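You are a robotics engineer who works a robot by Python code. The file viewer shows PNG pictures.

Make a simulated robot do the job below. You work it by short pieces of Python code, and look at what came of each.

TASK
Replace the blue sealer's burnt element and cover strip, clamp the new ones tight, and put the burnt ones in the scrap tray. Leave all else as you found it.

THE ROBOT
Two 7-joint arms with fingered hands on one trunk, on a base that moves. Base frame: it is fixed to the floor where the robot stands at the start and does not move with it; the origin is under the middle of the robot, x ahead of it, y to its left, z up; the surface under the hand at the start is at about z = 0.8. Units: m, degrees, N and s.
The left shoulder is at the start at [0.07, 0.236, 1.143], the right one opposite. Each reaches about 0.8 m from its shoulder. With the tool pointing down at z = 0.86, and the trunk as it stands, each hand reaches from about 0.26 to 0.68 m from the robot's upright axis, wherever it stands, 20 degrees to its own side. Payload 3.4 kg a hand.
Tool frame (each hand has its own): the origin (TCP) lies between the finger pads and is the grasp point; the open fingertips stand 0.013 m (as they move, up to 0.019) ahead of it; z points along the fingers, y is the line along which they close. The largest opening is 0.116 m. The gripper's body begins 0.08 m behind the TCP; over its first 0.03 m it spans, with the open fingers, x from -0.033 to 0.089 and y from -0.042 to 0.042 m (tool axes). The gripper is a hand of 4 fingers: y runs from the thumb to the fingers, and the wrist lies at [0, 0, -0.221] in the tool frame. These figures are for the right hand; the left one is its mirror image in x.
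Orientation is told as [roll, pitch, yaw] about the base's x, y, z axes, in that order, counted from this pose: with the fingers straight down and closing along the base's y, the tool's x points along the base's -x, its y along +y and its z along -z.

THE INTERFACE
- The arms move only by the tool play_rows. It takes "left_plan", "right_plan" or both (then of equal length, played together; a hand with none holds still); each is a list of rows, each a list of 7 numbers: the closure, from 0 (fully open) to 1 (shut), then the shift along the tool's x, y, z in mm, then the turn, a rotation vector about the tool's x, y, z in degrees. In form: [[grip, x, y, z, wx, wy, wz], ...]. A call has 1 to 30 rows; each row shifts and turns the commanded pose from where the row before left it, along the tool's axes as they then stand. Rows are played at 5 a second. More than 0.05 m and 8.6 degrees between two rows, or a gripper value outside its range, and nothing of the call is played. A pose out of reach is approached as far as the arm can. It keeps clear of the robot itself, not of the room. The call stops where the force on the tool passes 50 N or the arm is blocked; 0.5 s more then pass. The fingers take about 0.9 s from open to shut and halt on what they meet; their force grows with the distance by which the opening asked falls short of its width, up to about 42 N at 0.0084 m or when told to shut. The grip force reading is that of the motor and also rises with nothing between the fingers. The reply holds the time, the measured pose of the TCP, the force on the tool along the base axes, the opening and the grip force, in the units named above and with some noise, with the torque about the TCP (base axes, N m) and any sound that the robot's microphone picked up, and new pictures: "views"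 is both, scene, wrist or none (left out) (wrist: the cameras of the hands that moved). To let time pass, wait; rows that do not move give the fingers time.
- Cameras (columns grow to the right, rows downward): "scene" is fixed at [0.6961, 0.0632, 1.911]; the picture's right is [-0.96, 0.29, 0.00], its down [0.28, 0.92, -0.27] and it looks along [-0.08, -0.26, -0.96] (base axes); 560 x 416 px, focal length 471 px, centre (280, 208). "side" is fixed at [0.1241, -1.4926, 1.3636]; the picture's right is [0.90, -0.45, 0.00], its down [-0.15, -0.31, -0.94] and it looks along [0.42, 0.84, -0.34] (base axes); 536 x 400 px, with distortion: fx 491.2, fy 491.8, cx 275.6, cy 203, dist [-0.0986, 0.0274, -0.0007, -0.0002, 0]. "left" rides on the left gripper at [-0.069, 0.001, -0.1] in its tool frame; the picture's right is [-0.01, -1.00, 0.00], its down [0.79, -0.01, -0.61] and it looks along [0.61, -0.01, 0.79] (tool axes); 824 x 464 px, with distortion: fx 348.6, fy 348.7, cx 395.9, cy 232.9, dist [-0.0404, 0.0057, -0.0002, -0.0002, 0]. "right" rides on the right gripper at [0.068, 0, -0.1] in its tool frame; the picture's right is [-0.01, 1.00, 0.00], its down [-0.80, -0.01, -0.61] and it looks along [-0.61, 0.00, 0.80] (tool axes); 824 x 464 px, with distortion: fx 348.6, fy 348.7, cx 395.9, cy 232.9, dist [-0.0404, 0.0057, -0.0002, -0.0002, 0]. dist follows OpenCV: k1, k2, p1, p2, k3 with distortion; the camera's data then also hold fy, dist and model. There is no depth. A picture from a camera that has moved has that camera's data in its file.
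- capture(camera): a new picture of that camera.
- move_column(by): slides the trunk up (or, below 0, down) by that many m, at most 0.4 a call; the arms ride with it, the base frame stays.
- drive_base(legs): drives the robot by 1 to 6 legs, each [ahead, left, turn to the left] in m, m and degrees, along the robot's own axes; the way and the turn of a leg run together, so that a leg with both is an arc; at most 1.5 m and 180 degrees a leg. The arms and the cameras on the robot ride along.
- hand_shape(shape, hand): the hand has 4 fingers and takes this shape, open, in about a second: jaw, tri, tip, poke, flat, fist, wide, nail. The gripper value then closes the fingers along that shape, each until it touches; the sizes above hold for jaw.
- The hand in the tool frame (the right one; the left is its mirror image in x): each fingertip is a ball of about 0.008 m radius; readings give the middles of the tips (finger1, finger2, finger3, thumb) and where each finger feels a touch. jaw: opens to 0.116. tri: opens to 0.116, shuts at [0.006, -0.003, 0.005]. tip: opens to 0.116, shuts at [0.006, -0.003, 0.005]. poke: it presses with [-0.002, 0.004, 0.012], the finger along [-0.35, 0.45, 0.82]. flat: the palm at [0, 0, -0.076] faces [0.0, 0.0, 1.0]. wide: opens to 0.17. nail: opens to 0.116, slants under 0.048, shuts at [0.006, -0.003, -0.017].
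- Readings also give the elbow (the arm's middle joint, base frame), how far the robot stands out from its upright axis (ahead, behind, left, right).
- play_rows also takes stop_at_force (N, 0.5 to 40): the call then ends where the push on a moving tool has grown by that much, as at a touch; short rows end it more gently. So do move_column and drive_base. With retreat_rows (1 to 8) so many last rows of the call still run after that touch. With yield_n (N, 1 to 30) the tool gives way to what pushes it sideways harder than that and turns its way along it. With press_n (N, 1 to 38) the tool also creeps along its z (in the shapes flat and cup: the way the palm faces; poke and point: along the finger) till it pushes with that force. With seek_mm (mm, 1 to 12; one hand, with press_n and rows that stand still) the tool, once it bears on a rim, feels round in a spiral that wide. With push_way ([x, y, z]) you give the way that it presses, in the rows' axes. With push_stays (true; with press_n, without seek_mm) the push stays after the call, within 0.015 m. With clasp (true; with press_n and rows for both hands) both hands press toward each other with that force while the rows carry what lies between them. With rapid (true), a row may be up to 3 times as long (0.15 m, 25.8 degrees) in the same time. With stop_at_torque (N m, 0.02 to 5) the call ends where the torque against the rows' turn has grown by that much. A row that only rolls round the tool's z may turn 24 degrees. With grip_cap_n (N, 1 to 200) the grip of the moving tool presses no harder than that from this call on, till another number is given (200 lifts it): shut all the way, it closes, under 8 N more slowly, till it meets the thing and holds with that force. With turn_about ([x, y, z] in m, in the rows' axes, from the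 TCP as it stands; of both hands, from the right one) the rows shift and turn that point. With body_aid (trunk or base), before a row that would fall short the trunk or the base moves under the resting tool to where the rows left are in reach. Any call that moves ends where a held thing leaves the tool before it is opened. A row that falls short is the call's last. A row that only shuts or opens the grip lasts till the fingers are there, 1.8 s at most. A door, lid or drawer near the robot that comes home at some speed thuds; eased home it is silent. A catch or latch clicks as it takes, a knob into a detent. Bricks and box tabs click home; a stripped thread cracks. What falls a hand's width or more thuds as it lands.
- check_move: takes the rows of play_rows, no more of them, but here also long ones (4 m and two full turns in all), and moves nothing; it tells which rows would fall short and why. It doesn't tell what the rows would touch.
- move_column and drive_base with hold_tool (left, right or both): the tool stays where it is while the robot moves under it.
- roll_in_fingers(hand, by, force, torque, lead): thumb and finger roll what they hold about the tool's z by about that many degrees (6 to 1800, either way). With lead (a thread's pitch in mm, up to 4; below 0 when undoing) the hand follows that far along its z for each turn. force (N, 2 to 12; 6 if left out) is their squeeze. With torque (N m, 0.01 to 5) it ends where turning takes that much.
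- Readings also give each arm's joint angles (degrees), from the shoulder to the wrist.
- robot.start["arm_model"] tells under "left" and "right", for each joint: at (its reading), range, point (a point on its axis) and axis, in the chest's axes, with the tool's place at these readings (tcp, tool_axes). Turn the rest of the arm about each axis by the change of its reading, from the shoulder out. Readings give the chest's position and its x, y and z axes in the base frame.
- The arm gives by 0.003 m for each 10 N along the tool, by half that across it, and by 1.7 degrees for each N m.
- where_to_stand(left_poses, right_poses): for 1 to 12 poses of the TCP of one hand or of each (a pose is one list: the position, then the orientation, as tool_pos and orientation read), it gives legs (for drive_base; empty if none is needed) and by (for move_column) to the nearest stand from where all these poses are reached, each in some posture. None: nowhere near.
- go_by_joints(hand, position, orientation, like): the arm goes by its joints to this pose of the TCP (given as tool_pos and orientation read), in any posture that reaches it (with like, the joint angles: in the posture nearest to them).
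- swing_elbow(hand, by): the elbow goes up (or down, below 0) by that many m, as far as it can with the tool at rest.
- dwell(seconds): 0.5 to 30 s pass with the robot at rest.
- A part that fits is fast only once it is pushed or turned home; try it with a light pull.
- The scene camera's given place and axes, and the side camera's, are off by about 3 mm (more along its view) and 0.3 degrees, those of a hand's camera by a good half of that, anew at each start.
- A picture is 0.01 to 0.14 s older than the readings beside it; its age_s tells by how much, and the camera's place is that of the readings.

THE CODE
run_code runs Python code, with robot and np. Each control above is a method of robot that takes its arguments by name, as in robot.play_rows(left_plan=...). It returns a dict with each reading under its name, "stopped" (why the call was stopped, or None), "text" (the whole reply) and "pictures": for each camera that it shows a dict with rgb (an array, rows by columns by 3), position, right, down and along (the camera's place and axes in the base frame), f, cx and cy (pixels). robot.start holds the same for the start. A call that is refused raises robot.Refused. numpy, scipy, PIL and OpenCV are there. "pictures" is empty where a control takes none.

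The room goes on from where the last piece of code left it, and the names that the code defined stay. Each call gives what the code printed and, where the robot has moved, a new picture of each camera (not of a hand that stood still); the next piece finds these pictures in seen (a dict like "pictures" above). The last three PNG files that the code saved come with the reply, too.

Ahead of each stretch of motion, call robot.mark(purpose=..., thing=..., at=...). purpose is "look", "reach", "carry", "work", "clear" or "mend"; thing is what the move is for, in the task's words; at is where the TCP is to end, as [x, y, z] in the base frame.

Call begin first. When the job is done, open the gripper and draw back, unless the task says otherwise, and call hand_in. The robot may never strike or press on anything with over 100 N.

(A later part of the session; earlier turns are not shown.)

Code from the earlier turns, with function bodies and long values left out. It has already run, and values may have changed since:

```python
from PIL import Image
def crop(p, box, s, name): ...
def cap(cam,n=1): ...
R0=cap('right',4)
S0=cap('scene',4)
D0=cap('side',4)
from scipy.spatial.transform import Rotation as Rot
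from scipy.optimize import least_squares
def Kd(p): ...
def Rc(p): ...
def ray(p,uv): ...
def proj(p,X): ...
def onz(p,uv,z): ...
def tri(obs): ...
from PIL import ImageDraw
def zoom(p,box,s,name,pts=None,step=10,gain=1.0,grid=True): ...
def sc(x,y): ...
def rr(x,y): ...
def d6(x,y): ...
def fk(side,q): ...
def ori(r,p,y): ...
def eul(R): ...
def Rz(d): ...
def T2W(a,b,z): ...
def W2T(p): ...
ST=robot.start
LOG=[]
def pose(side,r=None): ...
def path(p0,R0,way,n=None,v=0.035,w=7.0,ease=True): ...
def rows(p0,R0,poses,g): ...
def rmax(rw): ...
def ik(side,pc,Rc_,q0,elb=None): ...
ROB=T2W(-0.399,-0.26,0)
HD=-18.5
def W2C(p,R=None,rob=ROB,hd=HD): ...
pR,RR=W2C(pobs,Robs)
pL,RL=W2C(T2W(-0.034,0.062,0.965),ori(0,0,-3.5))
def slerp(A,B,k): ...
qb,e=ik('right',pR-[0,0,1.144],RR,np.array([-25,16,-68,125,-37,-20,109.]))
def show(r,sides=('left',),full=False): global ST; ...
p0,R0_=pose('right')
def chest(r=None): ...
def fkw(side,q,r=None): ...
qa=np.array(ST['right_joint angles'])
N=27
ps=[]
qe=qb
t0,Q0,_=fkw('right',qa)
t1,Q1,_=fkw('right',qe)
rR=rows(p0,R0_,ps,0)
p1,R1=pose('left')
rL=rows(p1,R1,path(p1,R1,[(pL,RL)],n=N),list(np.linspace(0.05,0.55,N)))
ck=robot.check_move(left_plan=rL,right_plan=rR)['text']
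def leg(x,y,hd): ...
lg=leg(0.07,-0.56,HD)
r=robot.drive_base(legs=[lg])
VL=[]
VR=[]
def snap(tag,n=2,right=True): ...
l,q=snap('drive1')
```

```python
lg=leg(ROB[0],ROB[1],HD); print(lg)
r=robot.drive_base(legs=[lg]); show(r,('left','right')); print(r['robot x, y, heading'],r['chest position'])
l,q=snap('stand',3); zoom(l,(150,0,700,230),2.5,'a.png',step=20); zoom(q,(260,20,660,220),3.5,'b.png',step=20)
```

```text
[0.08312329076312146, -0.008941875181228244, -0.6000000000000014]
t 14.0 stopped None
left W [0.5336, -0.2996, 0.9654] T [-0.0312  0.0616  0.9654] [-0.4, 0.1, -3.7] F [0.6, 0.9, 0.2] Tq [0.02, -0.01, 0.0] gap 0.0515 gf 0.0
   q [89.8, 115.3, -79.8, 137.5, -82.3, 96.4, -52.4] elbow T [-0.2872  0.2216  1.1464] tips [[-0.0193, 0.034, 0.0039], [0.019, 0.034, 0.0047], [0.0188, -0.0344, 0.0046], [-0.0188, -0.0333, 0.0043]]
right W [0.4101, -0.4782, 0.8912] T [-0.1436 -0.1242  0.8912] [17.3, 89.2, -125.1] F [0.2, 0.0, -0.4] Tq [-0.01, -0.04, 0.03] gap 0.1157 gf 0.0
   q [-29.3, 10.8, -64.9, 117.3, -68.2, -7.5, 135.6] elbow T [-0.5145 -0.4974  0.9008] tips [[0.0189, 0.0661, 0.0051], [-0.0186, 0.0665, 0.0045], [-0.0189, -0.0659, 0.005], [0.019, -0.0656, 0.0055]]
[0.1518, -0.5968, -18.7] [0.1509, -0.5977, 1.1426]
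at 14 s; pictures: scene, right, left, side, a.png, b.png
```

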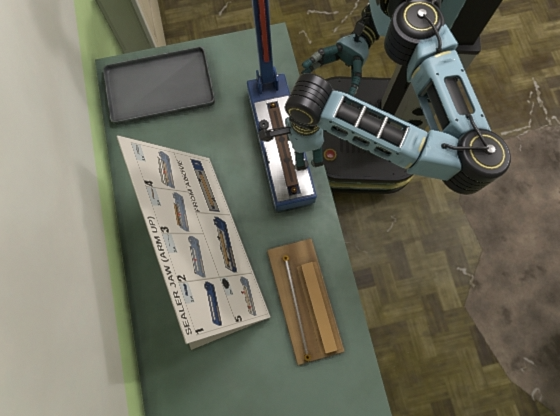

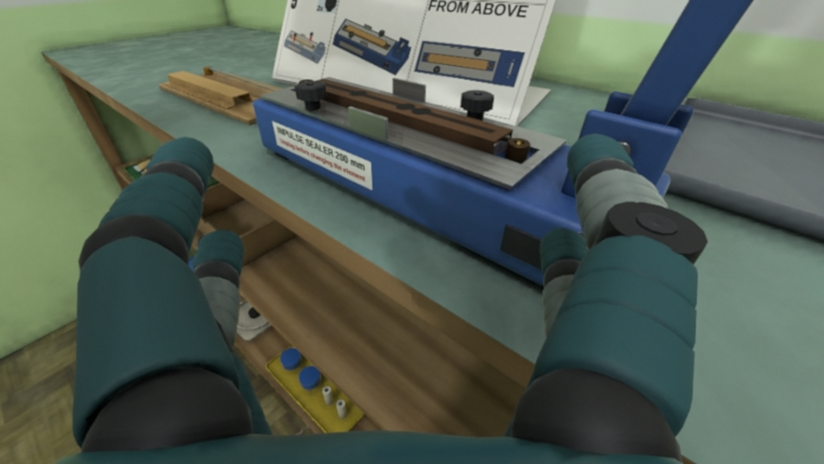

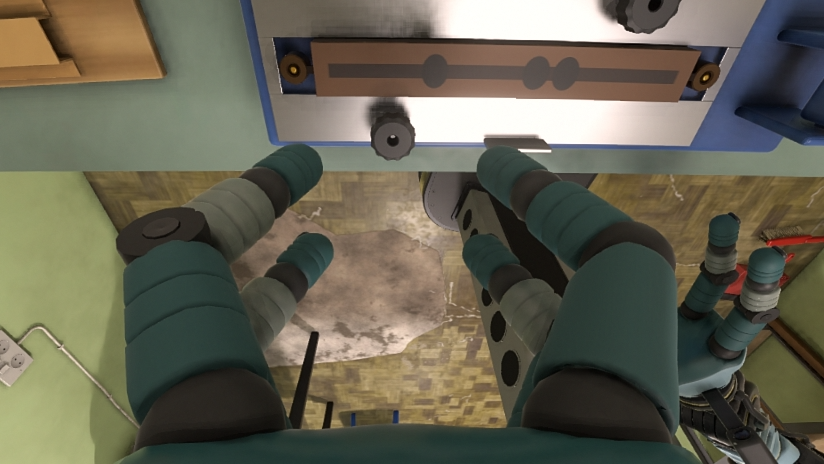

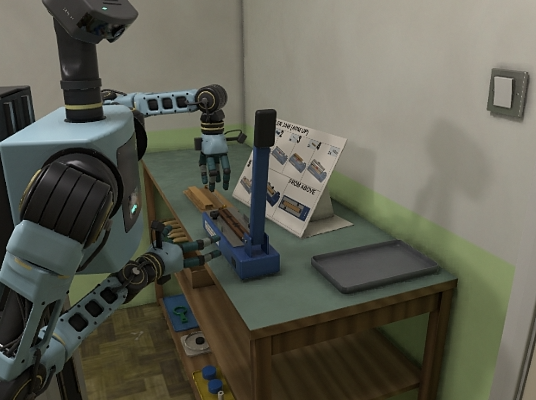

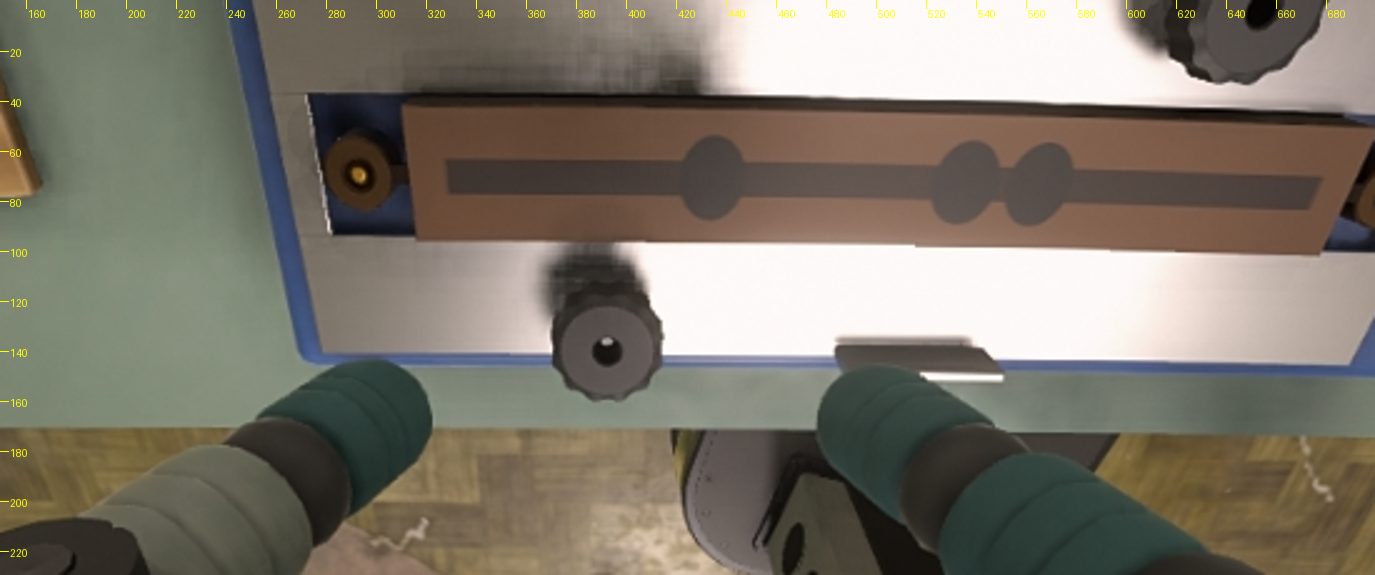

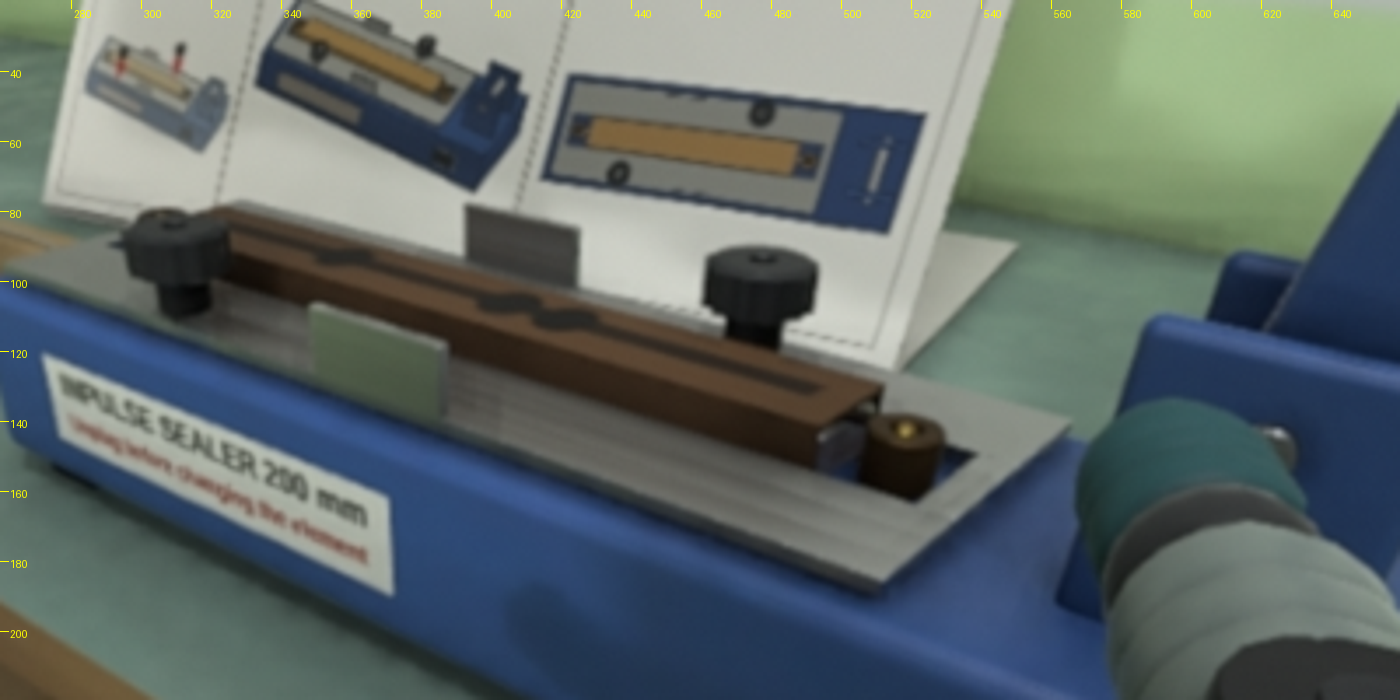

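```python
l1,q1=VL[-1],VR[-1]; q0=VR[0]
def montage(items,name,s=8,half=24,cols=4,gain=1.0):
    """items: (pic,(u,v),label)"""
    n=len(items); rws=(n+cols-1)//cols; W=2*half*s; M=Image.new('RGB',(W*min(cols,n),W*rws))
    for i,(p,uv,lab) in enumerate(items):
        u,v=int(round(uv[0])),int(round(uv[1])); box=(u-half,v-half,u+half,v+half)
        im=zoom(p,box,s,'/tmp/_t.bmp',step=5 if half<30 else 10,gain=gain); d=ImageDraw.Draw(im)
        x=(uv[0]-box[0]+.5)*s;y=(uv[1]-box[1]+.5)*s; d.line([x-6,y,x+6,y],fill=(255,0,0)); d.line([x,y-6,x,y+6],fill=(255,0,0)); d.text((W/2-30,W-14),f'{lab} {uv[0]:.1f},{uv[1]:.1f}',fill=(0,255,255))
        M.paste(im,((i%cols)*W,(i//cols)*W))
    M.save(name)
OBS={
'nutN':[(l1,(392.5,139.5)),(q1,(308.5,82.2)),(R0,(478,178.7)),(q0,(406.5,71.5))],
'nutF':[(l1,(654,4.5)),(q1,(477.5,93.3)),(R0,(332.3,238.5)),(q0,(564,83))],
'postR':[(l1,(706.5,76.5)),(q1,(518.3,141.5)),(R0,(271.7,196.3)),(q0,(612,123))],
}
montage([(p,uv,k) for k,o in OBS.items() for p,uv in o],'a.png',s=7,half=24,gain=1.5)
for k,o in OBS.items():
    X,e=tri(o); print(k,W2T(X),e); X,e=tri(o[1:]); print('  right only',W2T(X),e); X,e=tri(o[:2]); print('  now',W2T(X),e)
```

```text
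nutN [-0.0386  0.0627  0.8819] [array([-1.4,  1.9]), array([1.6, 0.8]), array([ 1.6, -1.1]), array([ 1.6, -0.5])]
  right only [-0.0393  0.0626  0.8823] [array([0.9, 0.4]), array([ 1.7, -1.6]), array([ 1.2, -0.8])]
  now [-0.0385  0.0627  0.8821] [array([-1.5,  1.9]), array([1.6, 0.5])]
nutF [ 0.0287 -0.0572  0.881 ] [array([ 0.7, -0.4]), array([0.9, 0.3]), array([ 1.5, -1.3]), array([ 1. , -1.1])]
  right only [ 0.0289 -0.0572  0.881 ] [array([1.1, 0.3]), array([ 1.5, -1.2]), array([ 1. , -1.1])]
  now [ 0.0285 -0.0566  0.8812] [array([-0.4,  0.2]), array([ 0.2, -0. ])]
postR [-0.0047 -0.1098  0.8681] [array([-0.2,  0.8]), array([1.6, 0.1]), array([ 1.9, -0.6]), array([ 1.1, -0.6])]
  right only [-0.0055 -0.1099  0.8685] [array([ 1.3, -0.1]), array([ 1.5, -1.1]), array([ 1.1, -0.8])]
  now [-0.0045 -0.1091  0.8681] [array([-1.2,  0.3]), array([ 0.8, -0.3])]
at 14 s; pictures: a.png
```

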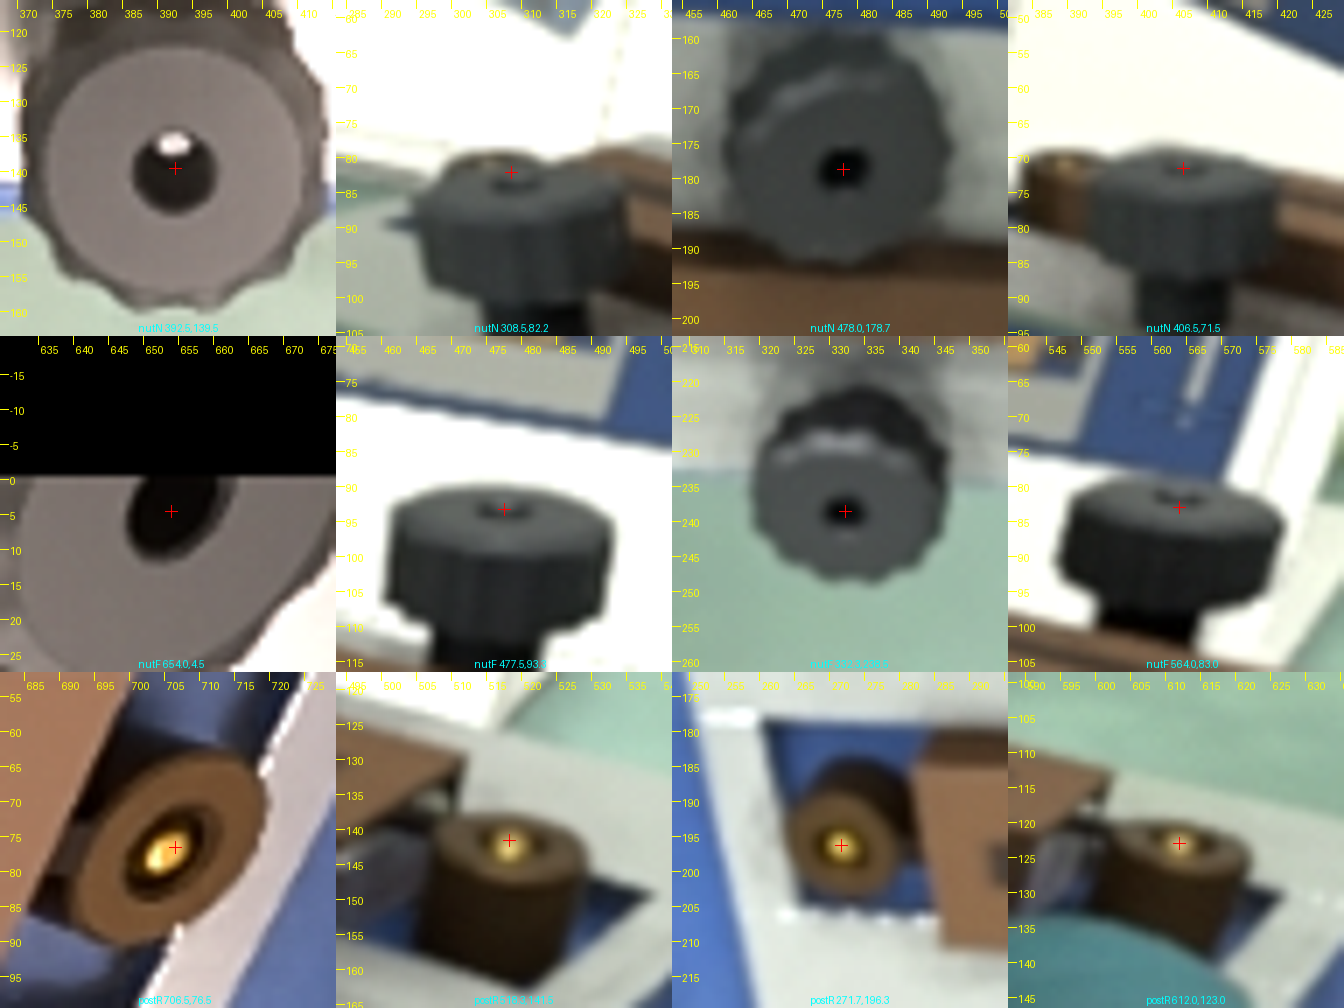

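```python
for i in range(3):
    c=robot.capture(camera='left'); p=c['pictures']['left']; print(p['position'],p['along'],p['right'])
pp,RR_=pose('left'); print('cam in tool',RR_.T@(l1['position']-pp), (RR_.T@Rc(l1).T).T)
def tipsW(side,r=None):
    r=r or ST; p,R=pose(side,r); return p+np.array(r[side+'_fingertips'])@R.T
def circ(im,box,s,p,X,rad,col=(0,255,255)):
    d=ImageDraw.Draw(im); o=np.array(p['position']); v=(X-o)/np.linalg.norm(X-o); e1=np.cross(v,[0.3,0.5,0.8]); e1/=np.linalg.norm(e1); e2=np.cross(v,e1)
    for u,v_ in proj(p,[X+rad*(np.cos(t)*e1+np.sin(t)*e2) for t in np.linspace(0,2*np.pi,36)]):
        x=(u-box[0]+.5)*s;y=(v_-box[1]+.5)*s; d.ellipse([x-1,y-1,x+1,y+1],fill=col)
box=(250,120,550,300); im=zoom(l1,box,4.5,'a.png',pts=tipsW('left'))
for X in tipsW('left'): circ(im,box,4.5,l1,X,0.008)
im.save('a.png')
box=(130,120,660,300); im=zoom(q1,box,2.6,'b.png',pts=tipsW('right'),step=20)
for X in tipsW('right'): circ(im,box,2.6,q1,X,0.008)
im.save('b.png')
```

```text
[ 0.603  -0.3036  1.0649] [-0.6085  0.027  -0.793 ] [-0.0522 -0.9986  0.0061]
[ 0.603  -0.3036  1.0649] [-0.6085  0.027  -0.793 ] [-0.0522 -0.9986  0.0061]
[ 0.603  -0.3036  1.0649] [-0.6085  0.027  -0.793 ] [-0.0522 -0.9986  0.0061]
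cam in tool [-0.0693 -0.0002 -0.0996] [[-0.0123 -0.9999  0.0009]
 [ 0.794  -0.0103 -0.6077]
 [ 0.6076 -0.0068  0.7941]]
at 14 s; pictures: a.png, b.png
```

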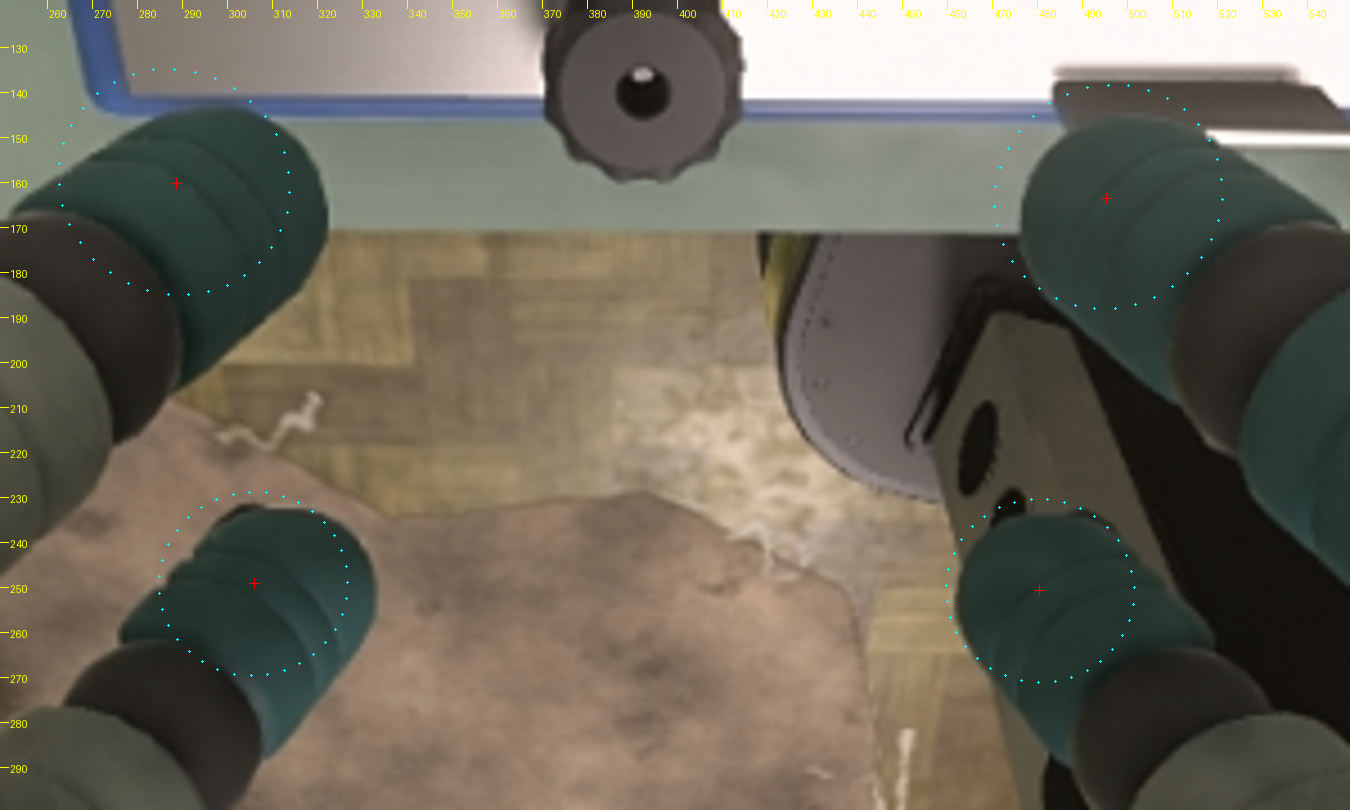

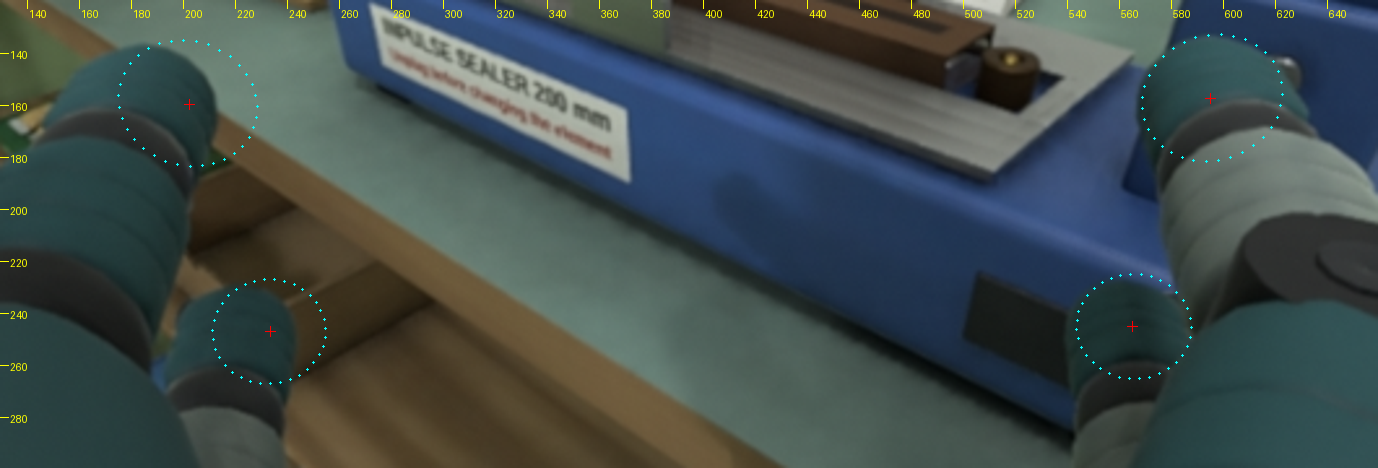

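```python
OBS={
'nutN':[(l1,(392.3,140.0)),(q1,(309,83.6)),(R0,(477.8,178.6)),(q0,(406.7,72.3)),(S0,(302.7,163.5))],
'nutF':[(l1,(654.7,3.5)),(q1,(477.5,93.4)),(R0,(332.2,238.6)),(q0,(563.6,81.6)),(S0,(263.1,124.0))],
'postR':[(l1,(705.8,76.8)),(q1,(518.5,142.0)),(R0,(271.7,196.3)),(q0,(612.2,123.2)),(S0,(272.6,104.2))],
'postL':[(l1,(292.8,69.0)),(R0,(525.4,208.5)),(S0,(293.7,189.1))],
'frNR':[(l1,(689.5,144.8)),(q1,(511,185.3)),(R0,(244.8,146.5)),(S0,(287.8,95.5))],
'frNL':[(l1,(277.5,140.3)),(R0,(557.5,162.3)),(S0,(313.6,193.0))],
'frFR':[(q1,(565.5,141)),(R0,(261.8,229.8)),(q0,(645,122.5)),(S0,(253.7,102))],
'blob1':[(l1,(565,73)),(q1,(420.8,110.5)),(R0,(382,202.8))],
'blob2':[(l1,(535.5,72.3)),(q1,(405.3,105.8)),(R0,(364.2,201.9))],
'blob3':[(l1,(434.5,70.5)),(q1,(357.5,92.7)),(R0,(443.7,205.6))],
'tabN_L':[(q1,(348,106.5)),(R0,(408,161.7))],
'tabN_R':[(l1,(550.5,150.5)),(q1,(387,117.3)),(R0,(362,161))],
'tabF_L':[(q1,(392.7,78)),(R0,(433.2,245))],
'tabF_R':[(q1,(425,85)),(R0,(394,244))],
'stNL':[(l1,(316,95.5)),(R0,(517,194.5))],
'stNR':[(l1,(677,100.8)),(q1,(493,140.7)),(R0,(283,184.5))],
'stFR':[(l1,(699.5,49.5)),(q1,(512,129)),(R0,(286,210.5))],
'stFL':[(l1,(310,41.5)),(R0,(511.5,220.3))],
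}
it=[(p,uv,k) for k,o in OBS.items() for p,uv in o if k not in('nutN','nutF','postR') and p is not S0]
montage(it[:24],'a.png',s=8,half=14,cols=6,gain=1.2); montage(it[24:],'b.png',s=8,half=14,cols=6,gain=1.2)
```

```text
at 14 s; pictures: a.png, b.png
```

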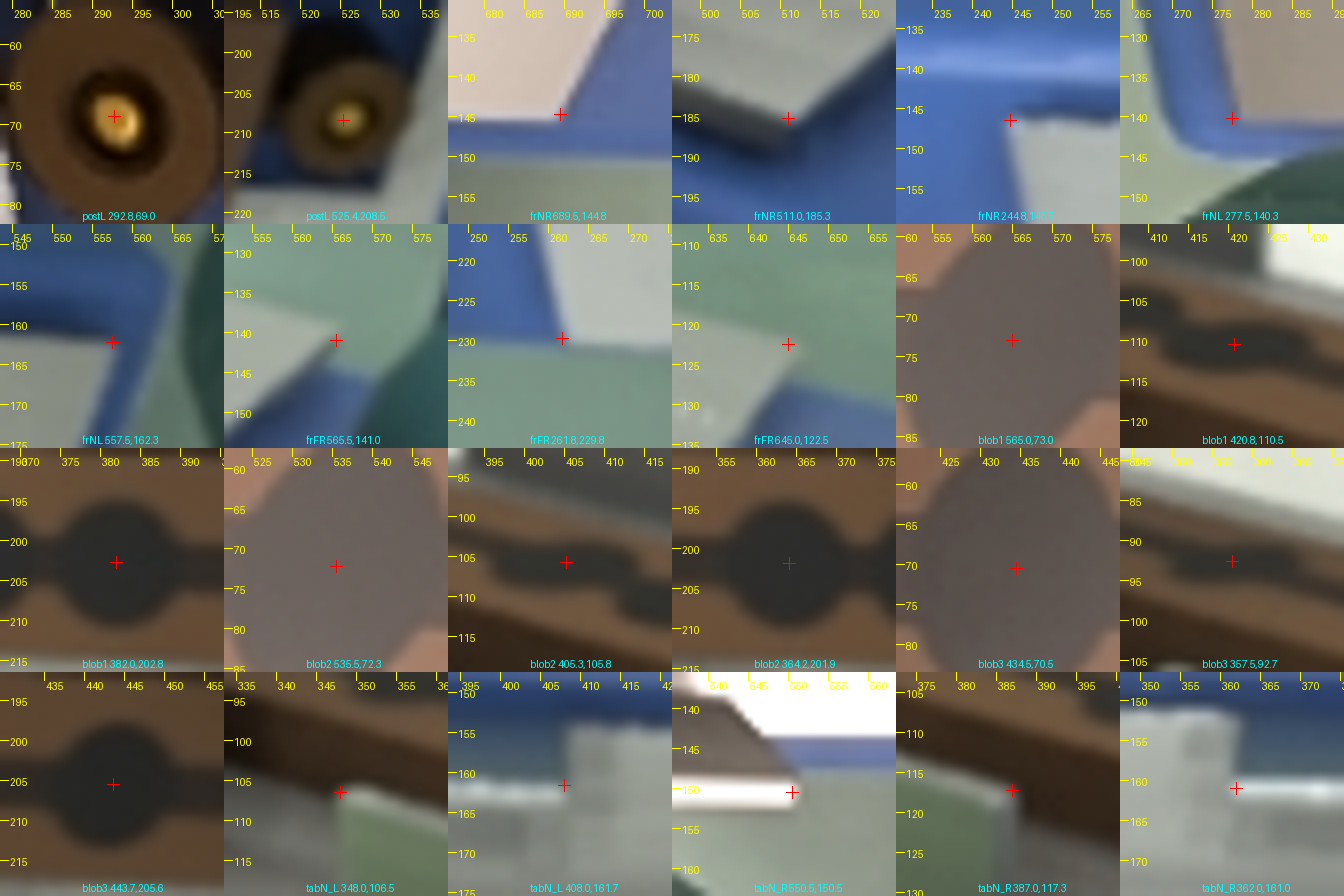

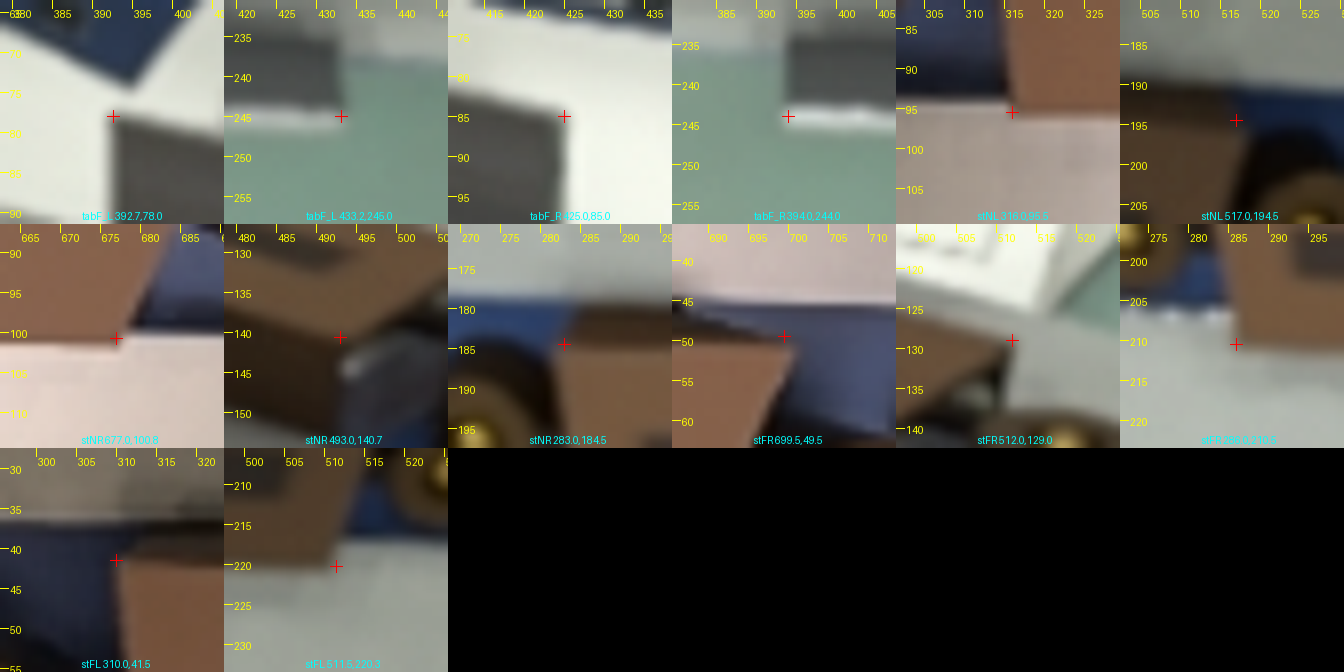

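```python
def setobs(k,p,uv):
    OBS.setdefault(k,[]); OBS[k]=[o for o in OBS[k] if o[0] is not p]+[(p,uv)]
for k,p,uv in [('postL',l1,(293,69.3)),('postL',R0,(525.8,208.4)),('frNR',l1,(689.7,145.5)),('frNR',q1,(511.6,186)),('frNR',R0,(244.3,146.2)),('frNL',l1,(278,141)),('frNL',R0,(557.9,162.2)),('frFR',q1,(566.3,140.9)),('frFR',R0,(262,230.5)),('frFR',q0,(647,123)),('blob2',R0,(363.8,202)),
 ('stNL',l1,(316.4,96)),('stNL',R0,(518.6,196)),('stNR',l1,(677.2,101.6)),('stNR',R0,(281.7,185)),('stFR',l1,(701,51.2)),('stFR',R0,(286.2,210.9)),('stFL',l1,(310.2,41.2)),('stFL',R0,(510.7,220.6)),('tabN_L',R0,(407.8,162.2)),('tabF_L',R0,(433,245.6)),('tabF_R',R0,(393.8,244.5))]: setobs(k,p,uv)
for p in (R0,q0,q1): p['cam']='right'
for p in VL: p['cam']='left'
S0['cam']='scene'; D0['cam']='side'
def corr(p,e):
    """e: 6-vector in the camera's own axes: shift (m), turn (rad)"""
    R=Rc(p); u,_,vt=np.linalg.svd(R); R=u@vt; q=dict(p); q['position']=np.array(p['position'])+R.T@e[:3]; Rn=Rot.from_rotvec(-e[3:]).as_matrix()@R
    q['right'],q['down'],q['along']=Rn; return q
def fproj(p,X):
    c=(np.atleast_2d(X)-p['position'])@Rc(p).T; x=c[:,0]/c[:,2]; y=c[:,1]/c[:,2]; k1,k2,p1,p2,k3=p.get('dist',np.zeros(5)); r2=x*x+y*y; f=1+k1*r2+k2*r2*r2
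    return np.c_[p['f']*(x*f+2*p1*x*y+p2*(r2+2*x*x))+p['cx'],p.get('fy',p['f'])*(y*f+p1*(r2+2*y*y)+2*p2*x*y)+p['cy']]
CAMS=['left','right','scene']; CE={c:np.zeros(6) for c in CAMS+['side']}
tp=tipsW('left'); TIPOBS=[(l1,(tp[0]+tp[3])/2,(399.5,165.5)),(l1,(tp[1]+tp[2])/2,(397.2,251.5))]
SAMEZ=[['nutN','nutF'],['postL','postR'],['frNR','frNL','frFR'],['stNL','stNR','stFR','stFL'],['blob1','blob2','blob3'],['tabN_L','tabN_R','tabF_L','tabF_R']]
def BA(verbose=True):
    global PT,VE
    keys=[k for k in OBS if len(OBS[k])>=2 or any(k in g for g in SAMEZ)]; views=[]
    for k in keys:
        for p,uv in OBS[k]:
            if not any(p is v for v in views): views.append(p)
    vi=lambda p:[i for i,v in enumerate(views) if v is p][0]
    X0=[tri(OBS[k])[0] if len(OBS[k])>1 else onz(*OBS[k][0],0.865) for k in keys]; nc=6*len(CAMS); nv=6*len(views)
    byv=[[(j,uv) for j,k in enumerate(keys) for p,uv in OBS[k] if p is v] for v in views]
    def cv_(x): return [corr(corr(v,x[6*CAMS.index(v['cam']):][:6]),x[nc+6*i:][:6]) for i,v in enumerate(views)]
    def f(x):
        X=x[nc+nv:].reshape(-1,3); out=[]
        for v,ob in zip(cv_(x),byv): out.append(((fproj(v,X[[j for j,_ in ob]])-np.array([uv for _,uv in ob]))/0.45).ravel())
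        for p,Y,uv in TIPOBS: out.append((fproj(corr(p,x[6*CAMS.index(p['cam']):][:6]),Y)[0]-uv)/np.array([1.2,2.5]))
        for i,c in enumerate(CAMS): out.append(x[6*i:6*i+6]/(np.r_[[.0015]*3,[.003]*3] if c!='scene' else np.r_[.003,.003,.006,[.005]*3]))
        out.append((x[nc:nc+nv].reshape(-1,6)/np.r_[[.0003]*3,[.0012]*3]).ravel())
        for g in SAMEZ:
            z=np.array([X[keys.index(k),2] for k in g if k in keys]); out.append((z-z.mean())/0.0002)
        return np.concatenate(out)
    s=least_squares(f,np.r_[np.zeros(nc+nv),np.ravel(X0)],x_scale=1e-3,loss='soft_l1',f_scale=2); x=s.x
    for i,c in enumerate(CAMS): CE[c]=x[6*i:6*i+6]
    PT=dict(zip(keys,x[nc+nv:].reshape(-1,3)))
    vs=cv_(x)
    for v,w in zip(views,vs): v['fit']={k:w[k] for k in w if k!='fit'}
    if verbose:
        print('cost',s.cost)
        for c in CAMS: print(c,(CE[c][:3]*1000).round(2),np.degrees(CE[c][3:]).round(2))
        for i,v in enumerate(views): e=x[nc+6*i:][:6]; print('  view',v['cam'],v.get('tag'),(e[:3]*1000).round(2),np.degrees(e[3:]).round(2))
        for k in keys: print(k,(W2T(PT[k])*1000).round(1),[float(np.linalg.norm(fproj(p['fit'],PT[k])[0]-uv).round(1)) for p,uv in OBS[k]])
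BA()
```

```text
cost 174.1372516999059
left [-1.82 -0.52 -1.32] [0.07 0.04 0.  ]
right [1.03 0.41 1.36] [ 0.12  0.13 -0.11]
scene [ 1.28  0.85 -3.55] [-0.09  0.18 -0.01]
  view left stand [ 0.11  0.02 -0.04] [0.01 0.02 0.01]
  view right stand [ 0.    0.02 -0.06] [ 0.01  0.02 -0.05]
  view right None [0.07 0.   0.04] [0.01 0.02 0.01]
  view right drive1 [-0.03 -0.    0.07] [-0.   -0.02  0.02]
  view scene None [ 0.01  0.01 -0.01] [-0.    0.01 -0.  ]
nutN [-37.2  63.5 880.4] [0.1, 0.1, 0.2, 0.4, 0.2]
nutF [ 30.5 -56.5 880.5] [0.2, 0.4, 0.2, 0.3, 0.5]
postR [  -3.3 -109.6  867.2] [0.2, 0.2, 0.2, 0.4, 0.4]
postL [ -3.2 116.3 867.3] [0.2, 0.2, 0.2]
frNR [ -46.3 -127.4  860.2] [0.2, 0.2, 0.1, 0.2]
frNL [-46.3 134.3 860.3] [0.4, 0.2, 0.3]
frFR [  39.8 -127.8  860.1] [0.3, 0.7, 0.4, 0.2]
blob1 [ -2.9 -28.  869.6] [0.7, 0.3, 17.4]
blob2 [ -3.2 -12.8 869.4] [0.7, 0.4, 18.2]
blob3 [ -3.1  41.6 869.5] [0.2, 0.3, 0.2]
tabN_L [-46.    6.7 875.5] [0.3, 0.2]
tabN_R [-44.6 -29.8 875.4] [0.3, 1.2, 0.6]
tabF_L [ 37.6  36.5 875.3] [0.5, 0.2]
tabF_R [ 38.4  -0.4 875.3] [0.3, 0.1]
stNL [-16.6 105.3 869.2] [0.1, 0.2]
stNR [-16.6 -98.  869.2] [0.4, 0.1, 0.5]
stFR [  9.7 -98.1 869.3] [0.1, 0.1, 0.1]
stFL [ 10.4 105.2 869.2] [0.3, 0.6]
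at 14 s; pictures: none, as the robot has not moved
```

```python
b1=[o for o in OBS['blob1'] if o[0] is R0][0][1]; b2=[o for o in OBS['blob2'] if o[0] is R0][0][1]; setobs('blob1',R0,b2); setobs('blob2',R0,b1)
BA(False); print({c:np.r_[CE[c][:3]*1000,np.degrees(CE[c][3:])].round(2) for c in CAMS}); print(W2T(PT['nutN']),W2T(PT['nutF']))
def G(gap): return float(np.clip(1-gap/0.1157,0,1))
GR={'g':0.55}
def move(way,g=None,n=None,v=0.035,w=7.0,hold=0,ease=True,check=True,frm=None,**kw):
    p,R=frm or pose('left'); ps=path(p,R,way,n=n,v=v,w=w,ease=ease)
    if g is None: g=GR['g']
    if np.isscalar(g): gs=list(np.linspace(GR['g'],g,len(ps)+1)[1:])
    else: gs=list(np.interp(np.linspace(0,1,len(ps)+1)[1:],g[0],g[1]))
    rw=rows(p,R,ps,gs)+[[gs[-1],0,0,0,0,0,0]]*hold
    if check:
        t=robot.check_move(left_plan=rw)['text']
        if not t.startswith('every'): print(t); raise RuntimeError('not in reach')
    r=robot.play_rows(left_plan=rw,**kw); GR['g']=gs[-1]; show(r); return r
RN=ori(0,0,-3.5)
tgt=np.r_[PT['nutN'][:2],0.905]
r=move([(tgt,RN)],g=G(0.034),v=0.02)
l,q=snap('nutN_pre'); zoom(l,(250,60,550,300),4,'a.png'); zoom(q,(240,10,440,150),6,'b.png')
```

```text
{'left': array([-1.8 , -0.51, -1.37,  0.08,  0.03, -0.  ]), 'right': array([ 1.13,  0.42,  1.39,  0.12,  0.12, -0.12]), 'scene': array([ 1.28,  0.86, -3.66, -0.09,  0.18, -0.02])}
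[-0.0372  0.0635  0.8804] [ 0.0305 -0.0565  0.8805]
t 15.3 stopped None
left W [0.5276, -0.2971, 0.9057] T [-0.0374  0.0637  0.9057] [0.2, 0.2, -3.5] F [0.0, 0.5, 0.9] Tq [0.01, -0.01, -0.01] gap 0.0338 gf 0.0
   q [83.3, 117.1, -88.6, 139.2, -91.5, 84.8, -52.8] elbow T [-0.298   0.2218  1.1554] tips [[-0.0197, 0.0232, 0.0053], [0.019, 0.0245, 0.0047], [0.0188, -0.0242, 0.0056], [-0.0188, -0.0258, 0.0052]]
   left joints allow a turn about the tool's z of [120.0, -220.0]
at 15 s; pictures: scene, right, left, side, a.png, b.png
```

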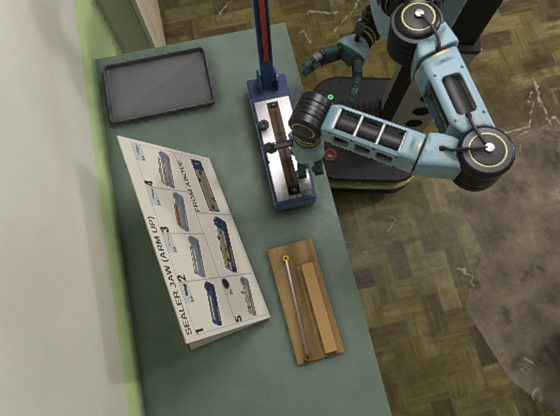

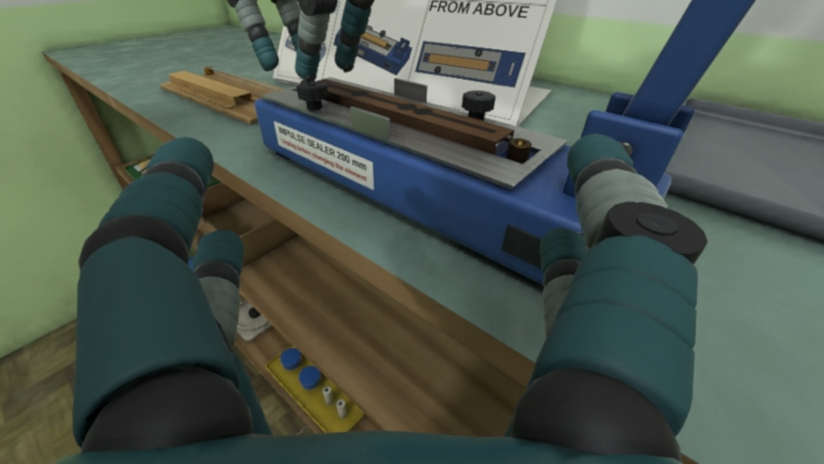

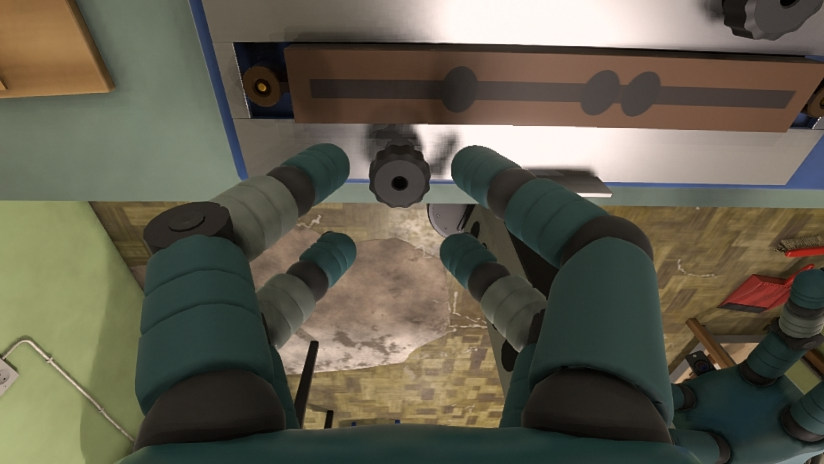

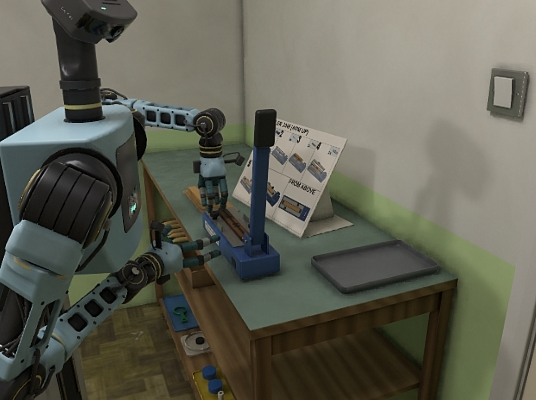

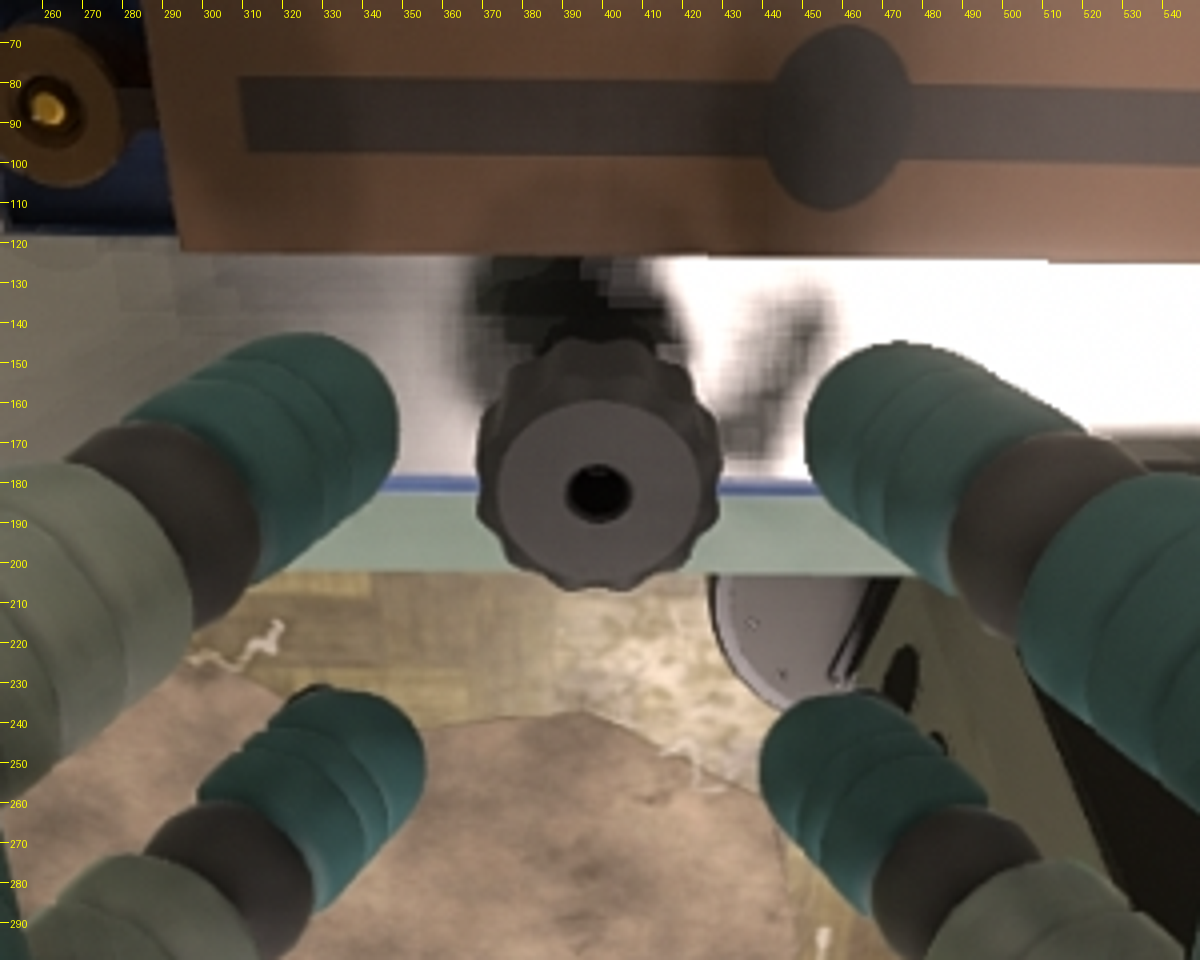

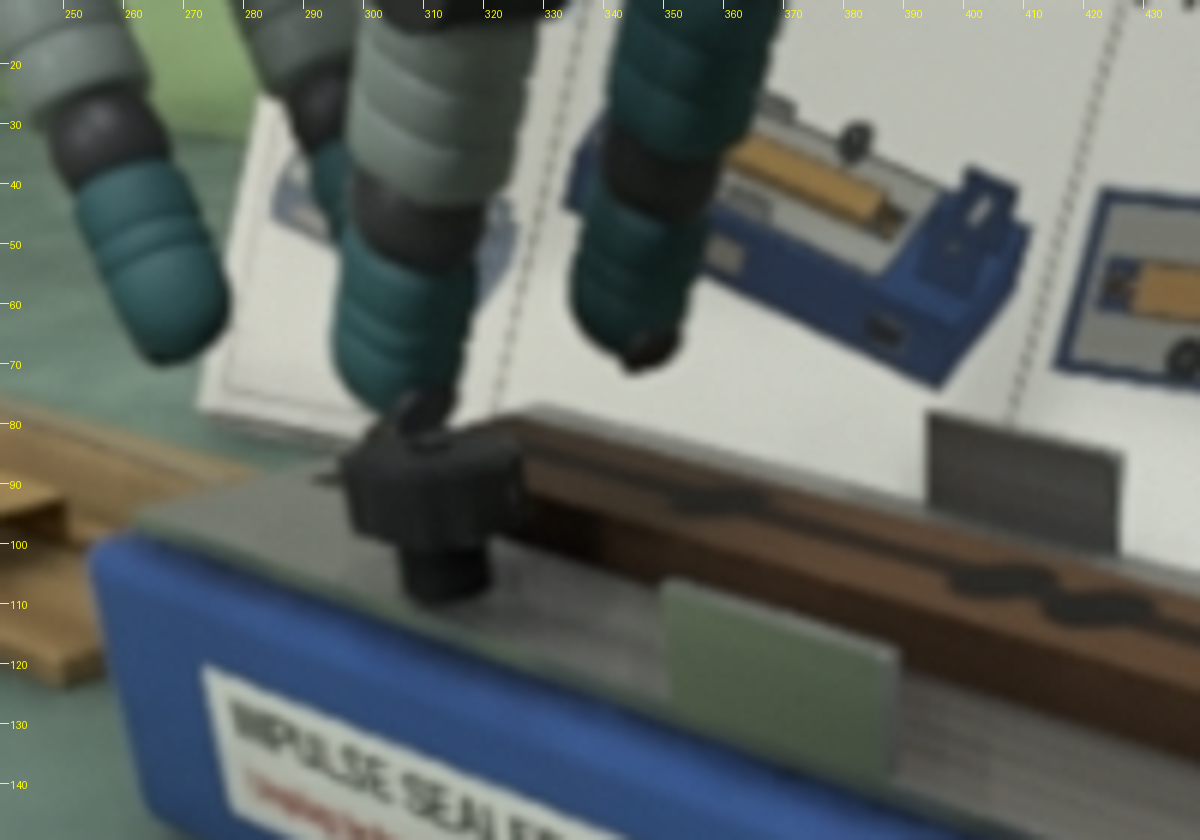

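```python
l2,q2=VL[-1],VR[-1]; l2['cam']='left'; q2['cam']='right'
lc=corr(l2,CE['left']); print(fproj(lc,[PT[k] for k in('nutN','postL','blob3','stNL')]))
PIN=np.array([-0.019,0,0.005])
def tcp_for(P,R,pin=PIN): return np.array(P)-R@pin
p,R=pose('left')
for yw in (-3.5,-20):
    RN=ori(0,0,yw); t=tcp_for(np.r_[PT['nutN'][:2],0.8755],RN)
    rw=rows(p,R,path(p,R,[(t,RN),(t+[0,0,0.03],RN)],n=8),G(0.034)); print(robot.check_move(left_plan=rw)['text'])
print(ST['chest position'])
```

```text
[[400.7922 176.8227]
 [264.5897  80.914 ]
 [460.0914  83.5411]
 [297.3427 117.1009]]
every row is in reach
left fingertips at the last pose, as now bent (base frame): [[0.528, -0.273, 0.905], [0.491, -0.271, 0.905], [0.488, -0.319, 0.905], [0.526, -0.322, 0.906]]
every row is in reach
left fingertips at the last pose, as now bent (base frame): [[0.535, -0.274, 0.905], [0.499, -0.261, 0.905], [0.483, -0.307, 0.905], [0.519, -0.32, 0.906]]
[0.1504, -0.5966, 1.1433]
at 15 s; pictures: scene, side
```

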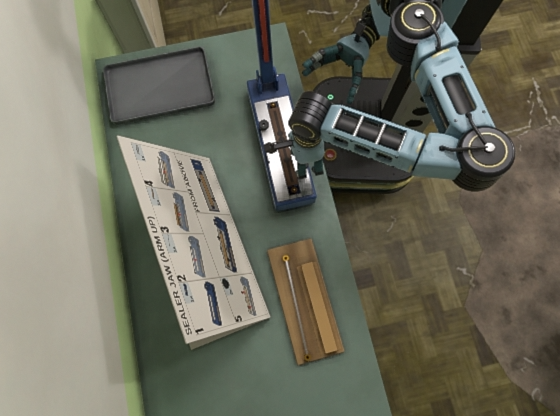

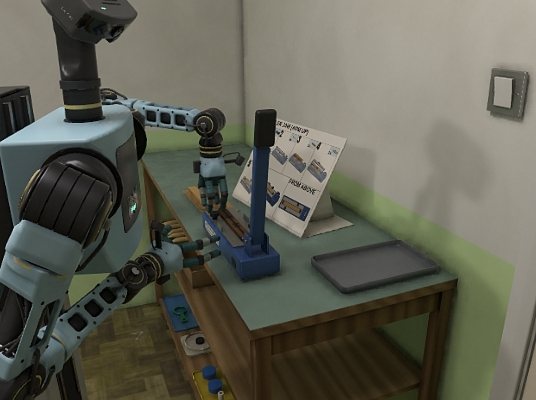

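```python
for v in VL: 
    pp,RR_=v['pose']; print(v['tag'],RR_.T@(v['position']-pp), np.degrees(Rot.from_matrix(Rc(v)@RR_).as_rotvec()), v['age_s'])
for v in VR: 
    pp,RR_=v['pose']; print(v['tag'],W2T(v['position']),v['along'],v['right'])
for r_ in LOG[-3:]:
    t,R,_=fkw('left',r_['left_joint angles'],r_); print(np.array(r_['left_tool_pos'])-t, r_['left_orientation'],eul(R),r_['chest axes'],r_['chest position'])
setobs('nutN',l2,(399.2,182.6)); setobs('postL',l2,(261.5,86.5)); setobs('blob3',l2,(459,88.8)); setobs('stNL',l2,(294.3,122))
for k,uv in [('blob2',(600.5,92.5)),('blob1',(640.5,93.5)),('stNR',(787,131.5)),('stFL',(284,48)),('frNR',(783,184.5)),('frNL',(247,177.5))]: setobs(k,l2,uv)
montage([(l2,[o for o in OBS[k] if o[0] is l2][0][1],k) for k in ('nutN','postL','blob3','stNL','blob2','blob1','stNR','stFL','frNR','frNL')],'a.png',s=5,half=26,cols=5,gain=1.2)
qc=corr(q2,CE['right']); print(fproj(qc,[PT[k] for k in('nutF','postR','frNR','tabN_R')]))
montage([(q2,fproj(qc,PT[k])[0],k) for k in('nutF','postR','frNR','tabN_R','frFR')],'b.png',s=8,half=14,cols=5,gain=1.2)
```

```text
drive1 [-0.0687 -0.0009 -0.1016] [ 29.1281 -29.482   86.9531] 0.037
stand [-0.0693 -0.0002 -0.0996] [ 29.2022 -29.4883  87.1865] 0.046
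nutN_pre [-0.0669  0.0009 -0.1016] [ 28.9529 -29.3923  87.0105] 0.019
drive1 [-0.3008 -0.1567  0.9623] [ 0.6151  0.4869 -0.6202] [ 0.6195 -0.785  -0.0019]
stand [-0.2195 -0.1898  0.9621] [ 0.6202  0.4796 -0.6209] [ 0.6095 -0.7928 -0.0036]
nutN_pre [-0.2228 -0.1895  0.9629] [ 0.6203  0.4819 -0.6189] [ 0.6112 -0.7915 -0.0037]
[ 0.003  -0.0016 -0.0009] [-0.5, 0.0, -3.0] [-0.5937 -0.1125 -2.9027] [[0.9515, -0.3078, 0.0002], [0.3078, 0.9514, -0.0026], [0.0006, 0.0026, 1.0]] [0.0737, -0.5613, 1.144]
[ 0.0025 -0.002   0.0003] [-0.4, 0.1, -3.7] [-0.5137 -0.1271 -3.5928] [[0.9482, -0.3176, -0.0015], [0.3176, 0.9482, -0.0015], [0.0019, 0.0009, 1.0]] [0.1509, -0.5977, 1.1426]
[ 0.0023 -0.003   0.0006] [0.2, 0.2, -3.5] [-0.1088 -0.0565 -3.5232] [[0.9483, -0.3175, -0.0001], [0.3175, 0.9483, -0.0016], [0.0006, 0.0014, 1.0]] [0.1504, -0.5966, 1.1433]
[[480.2945  94.5248]
 [521.7063 142.7182]
 [515.3125 185.8688]
 [390.1627 118.5666]]
at 15 s; pictures: a.png, b.png
```

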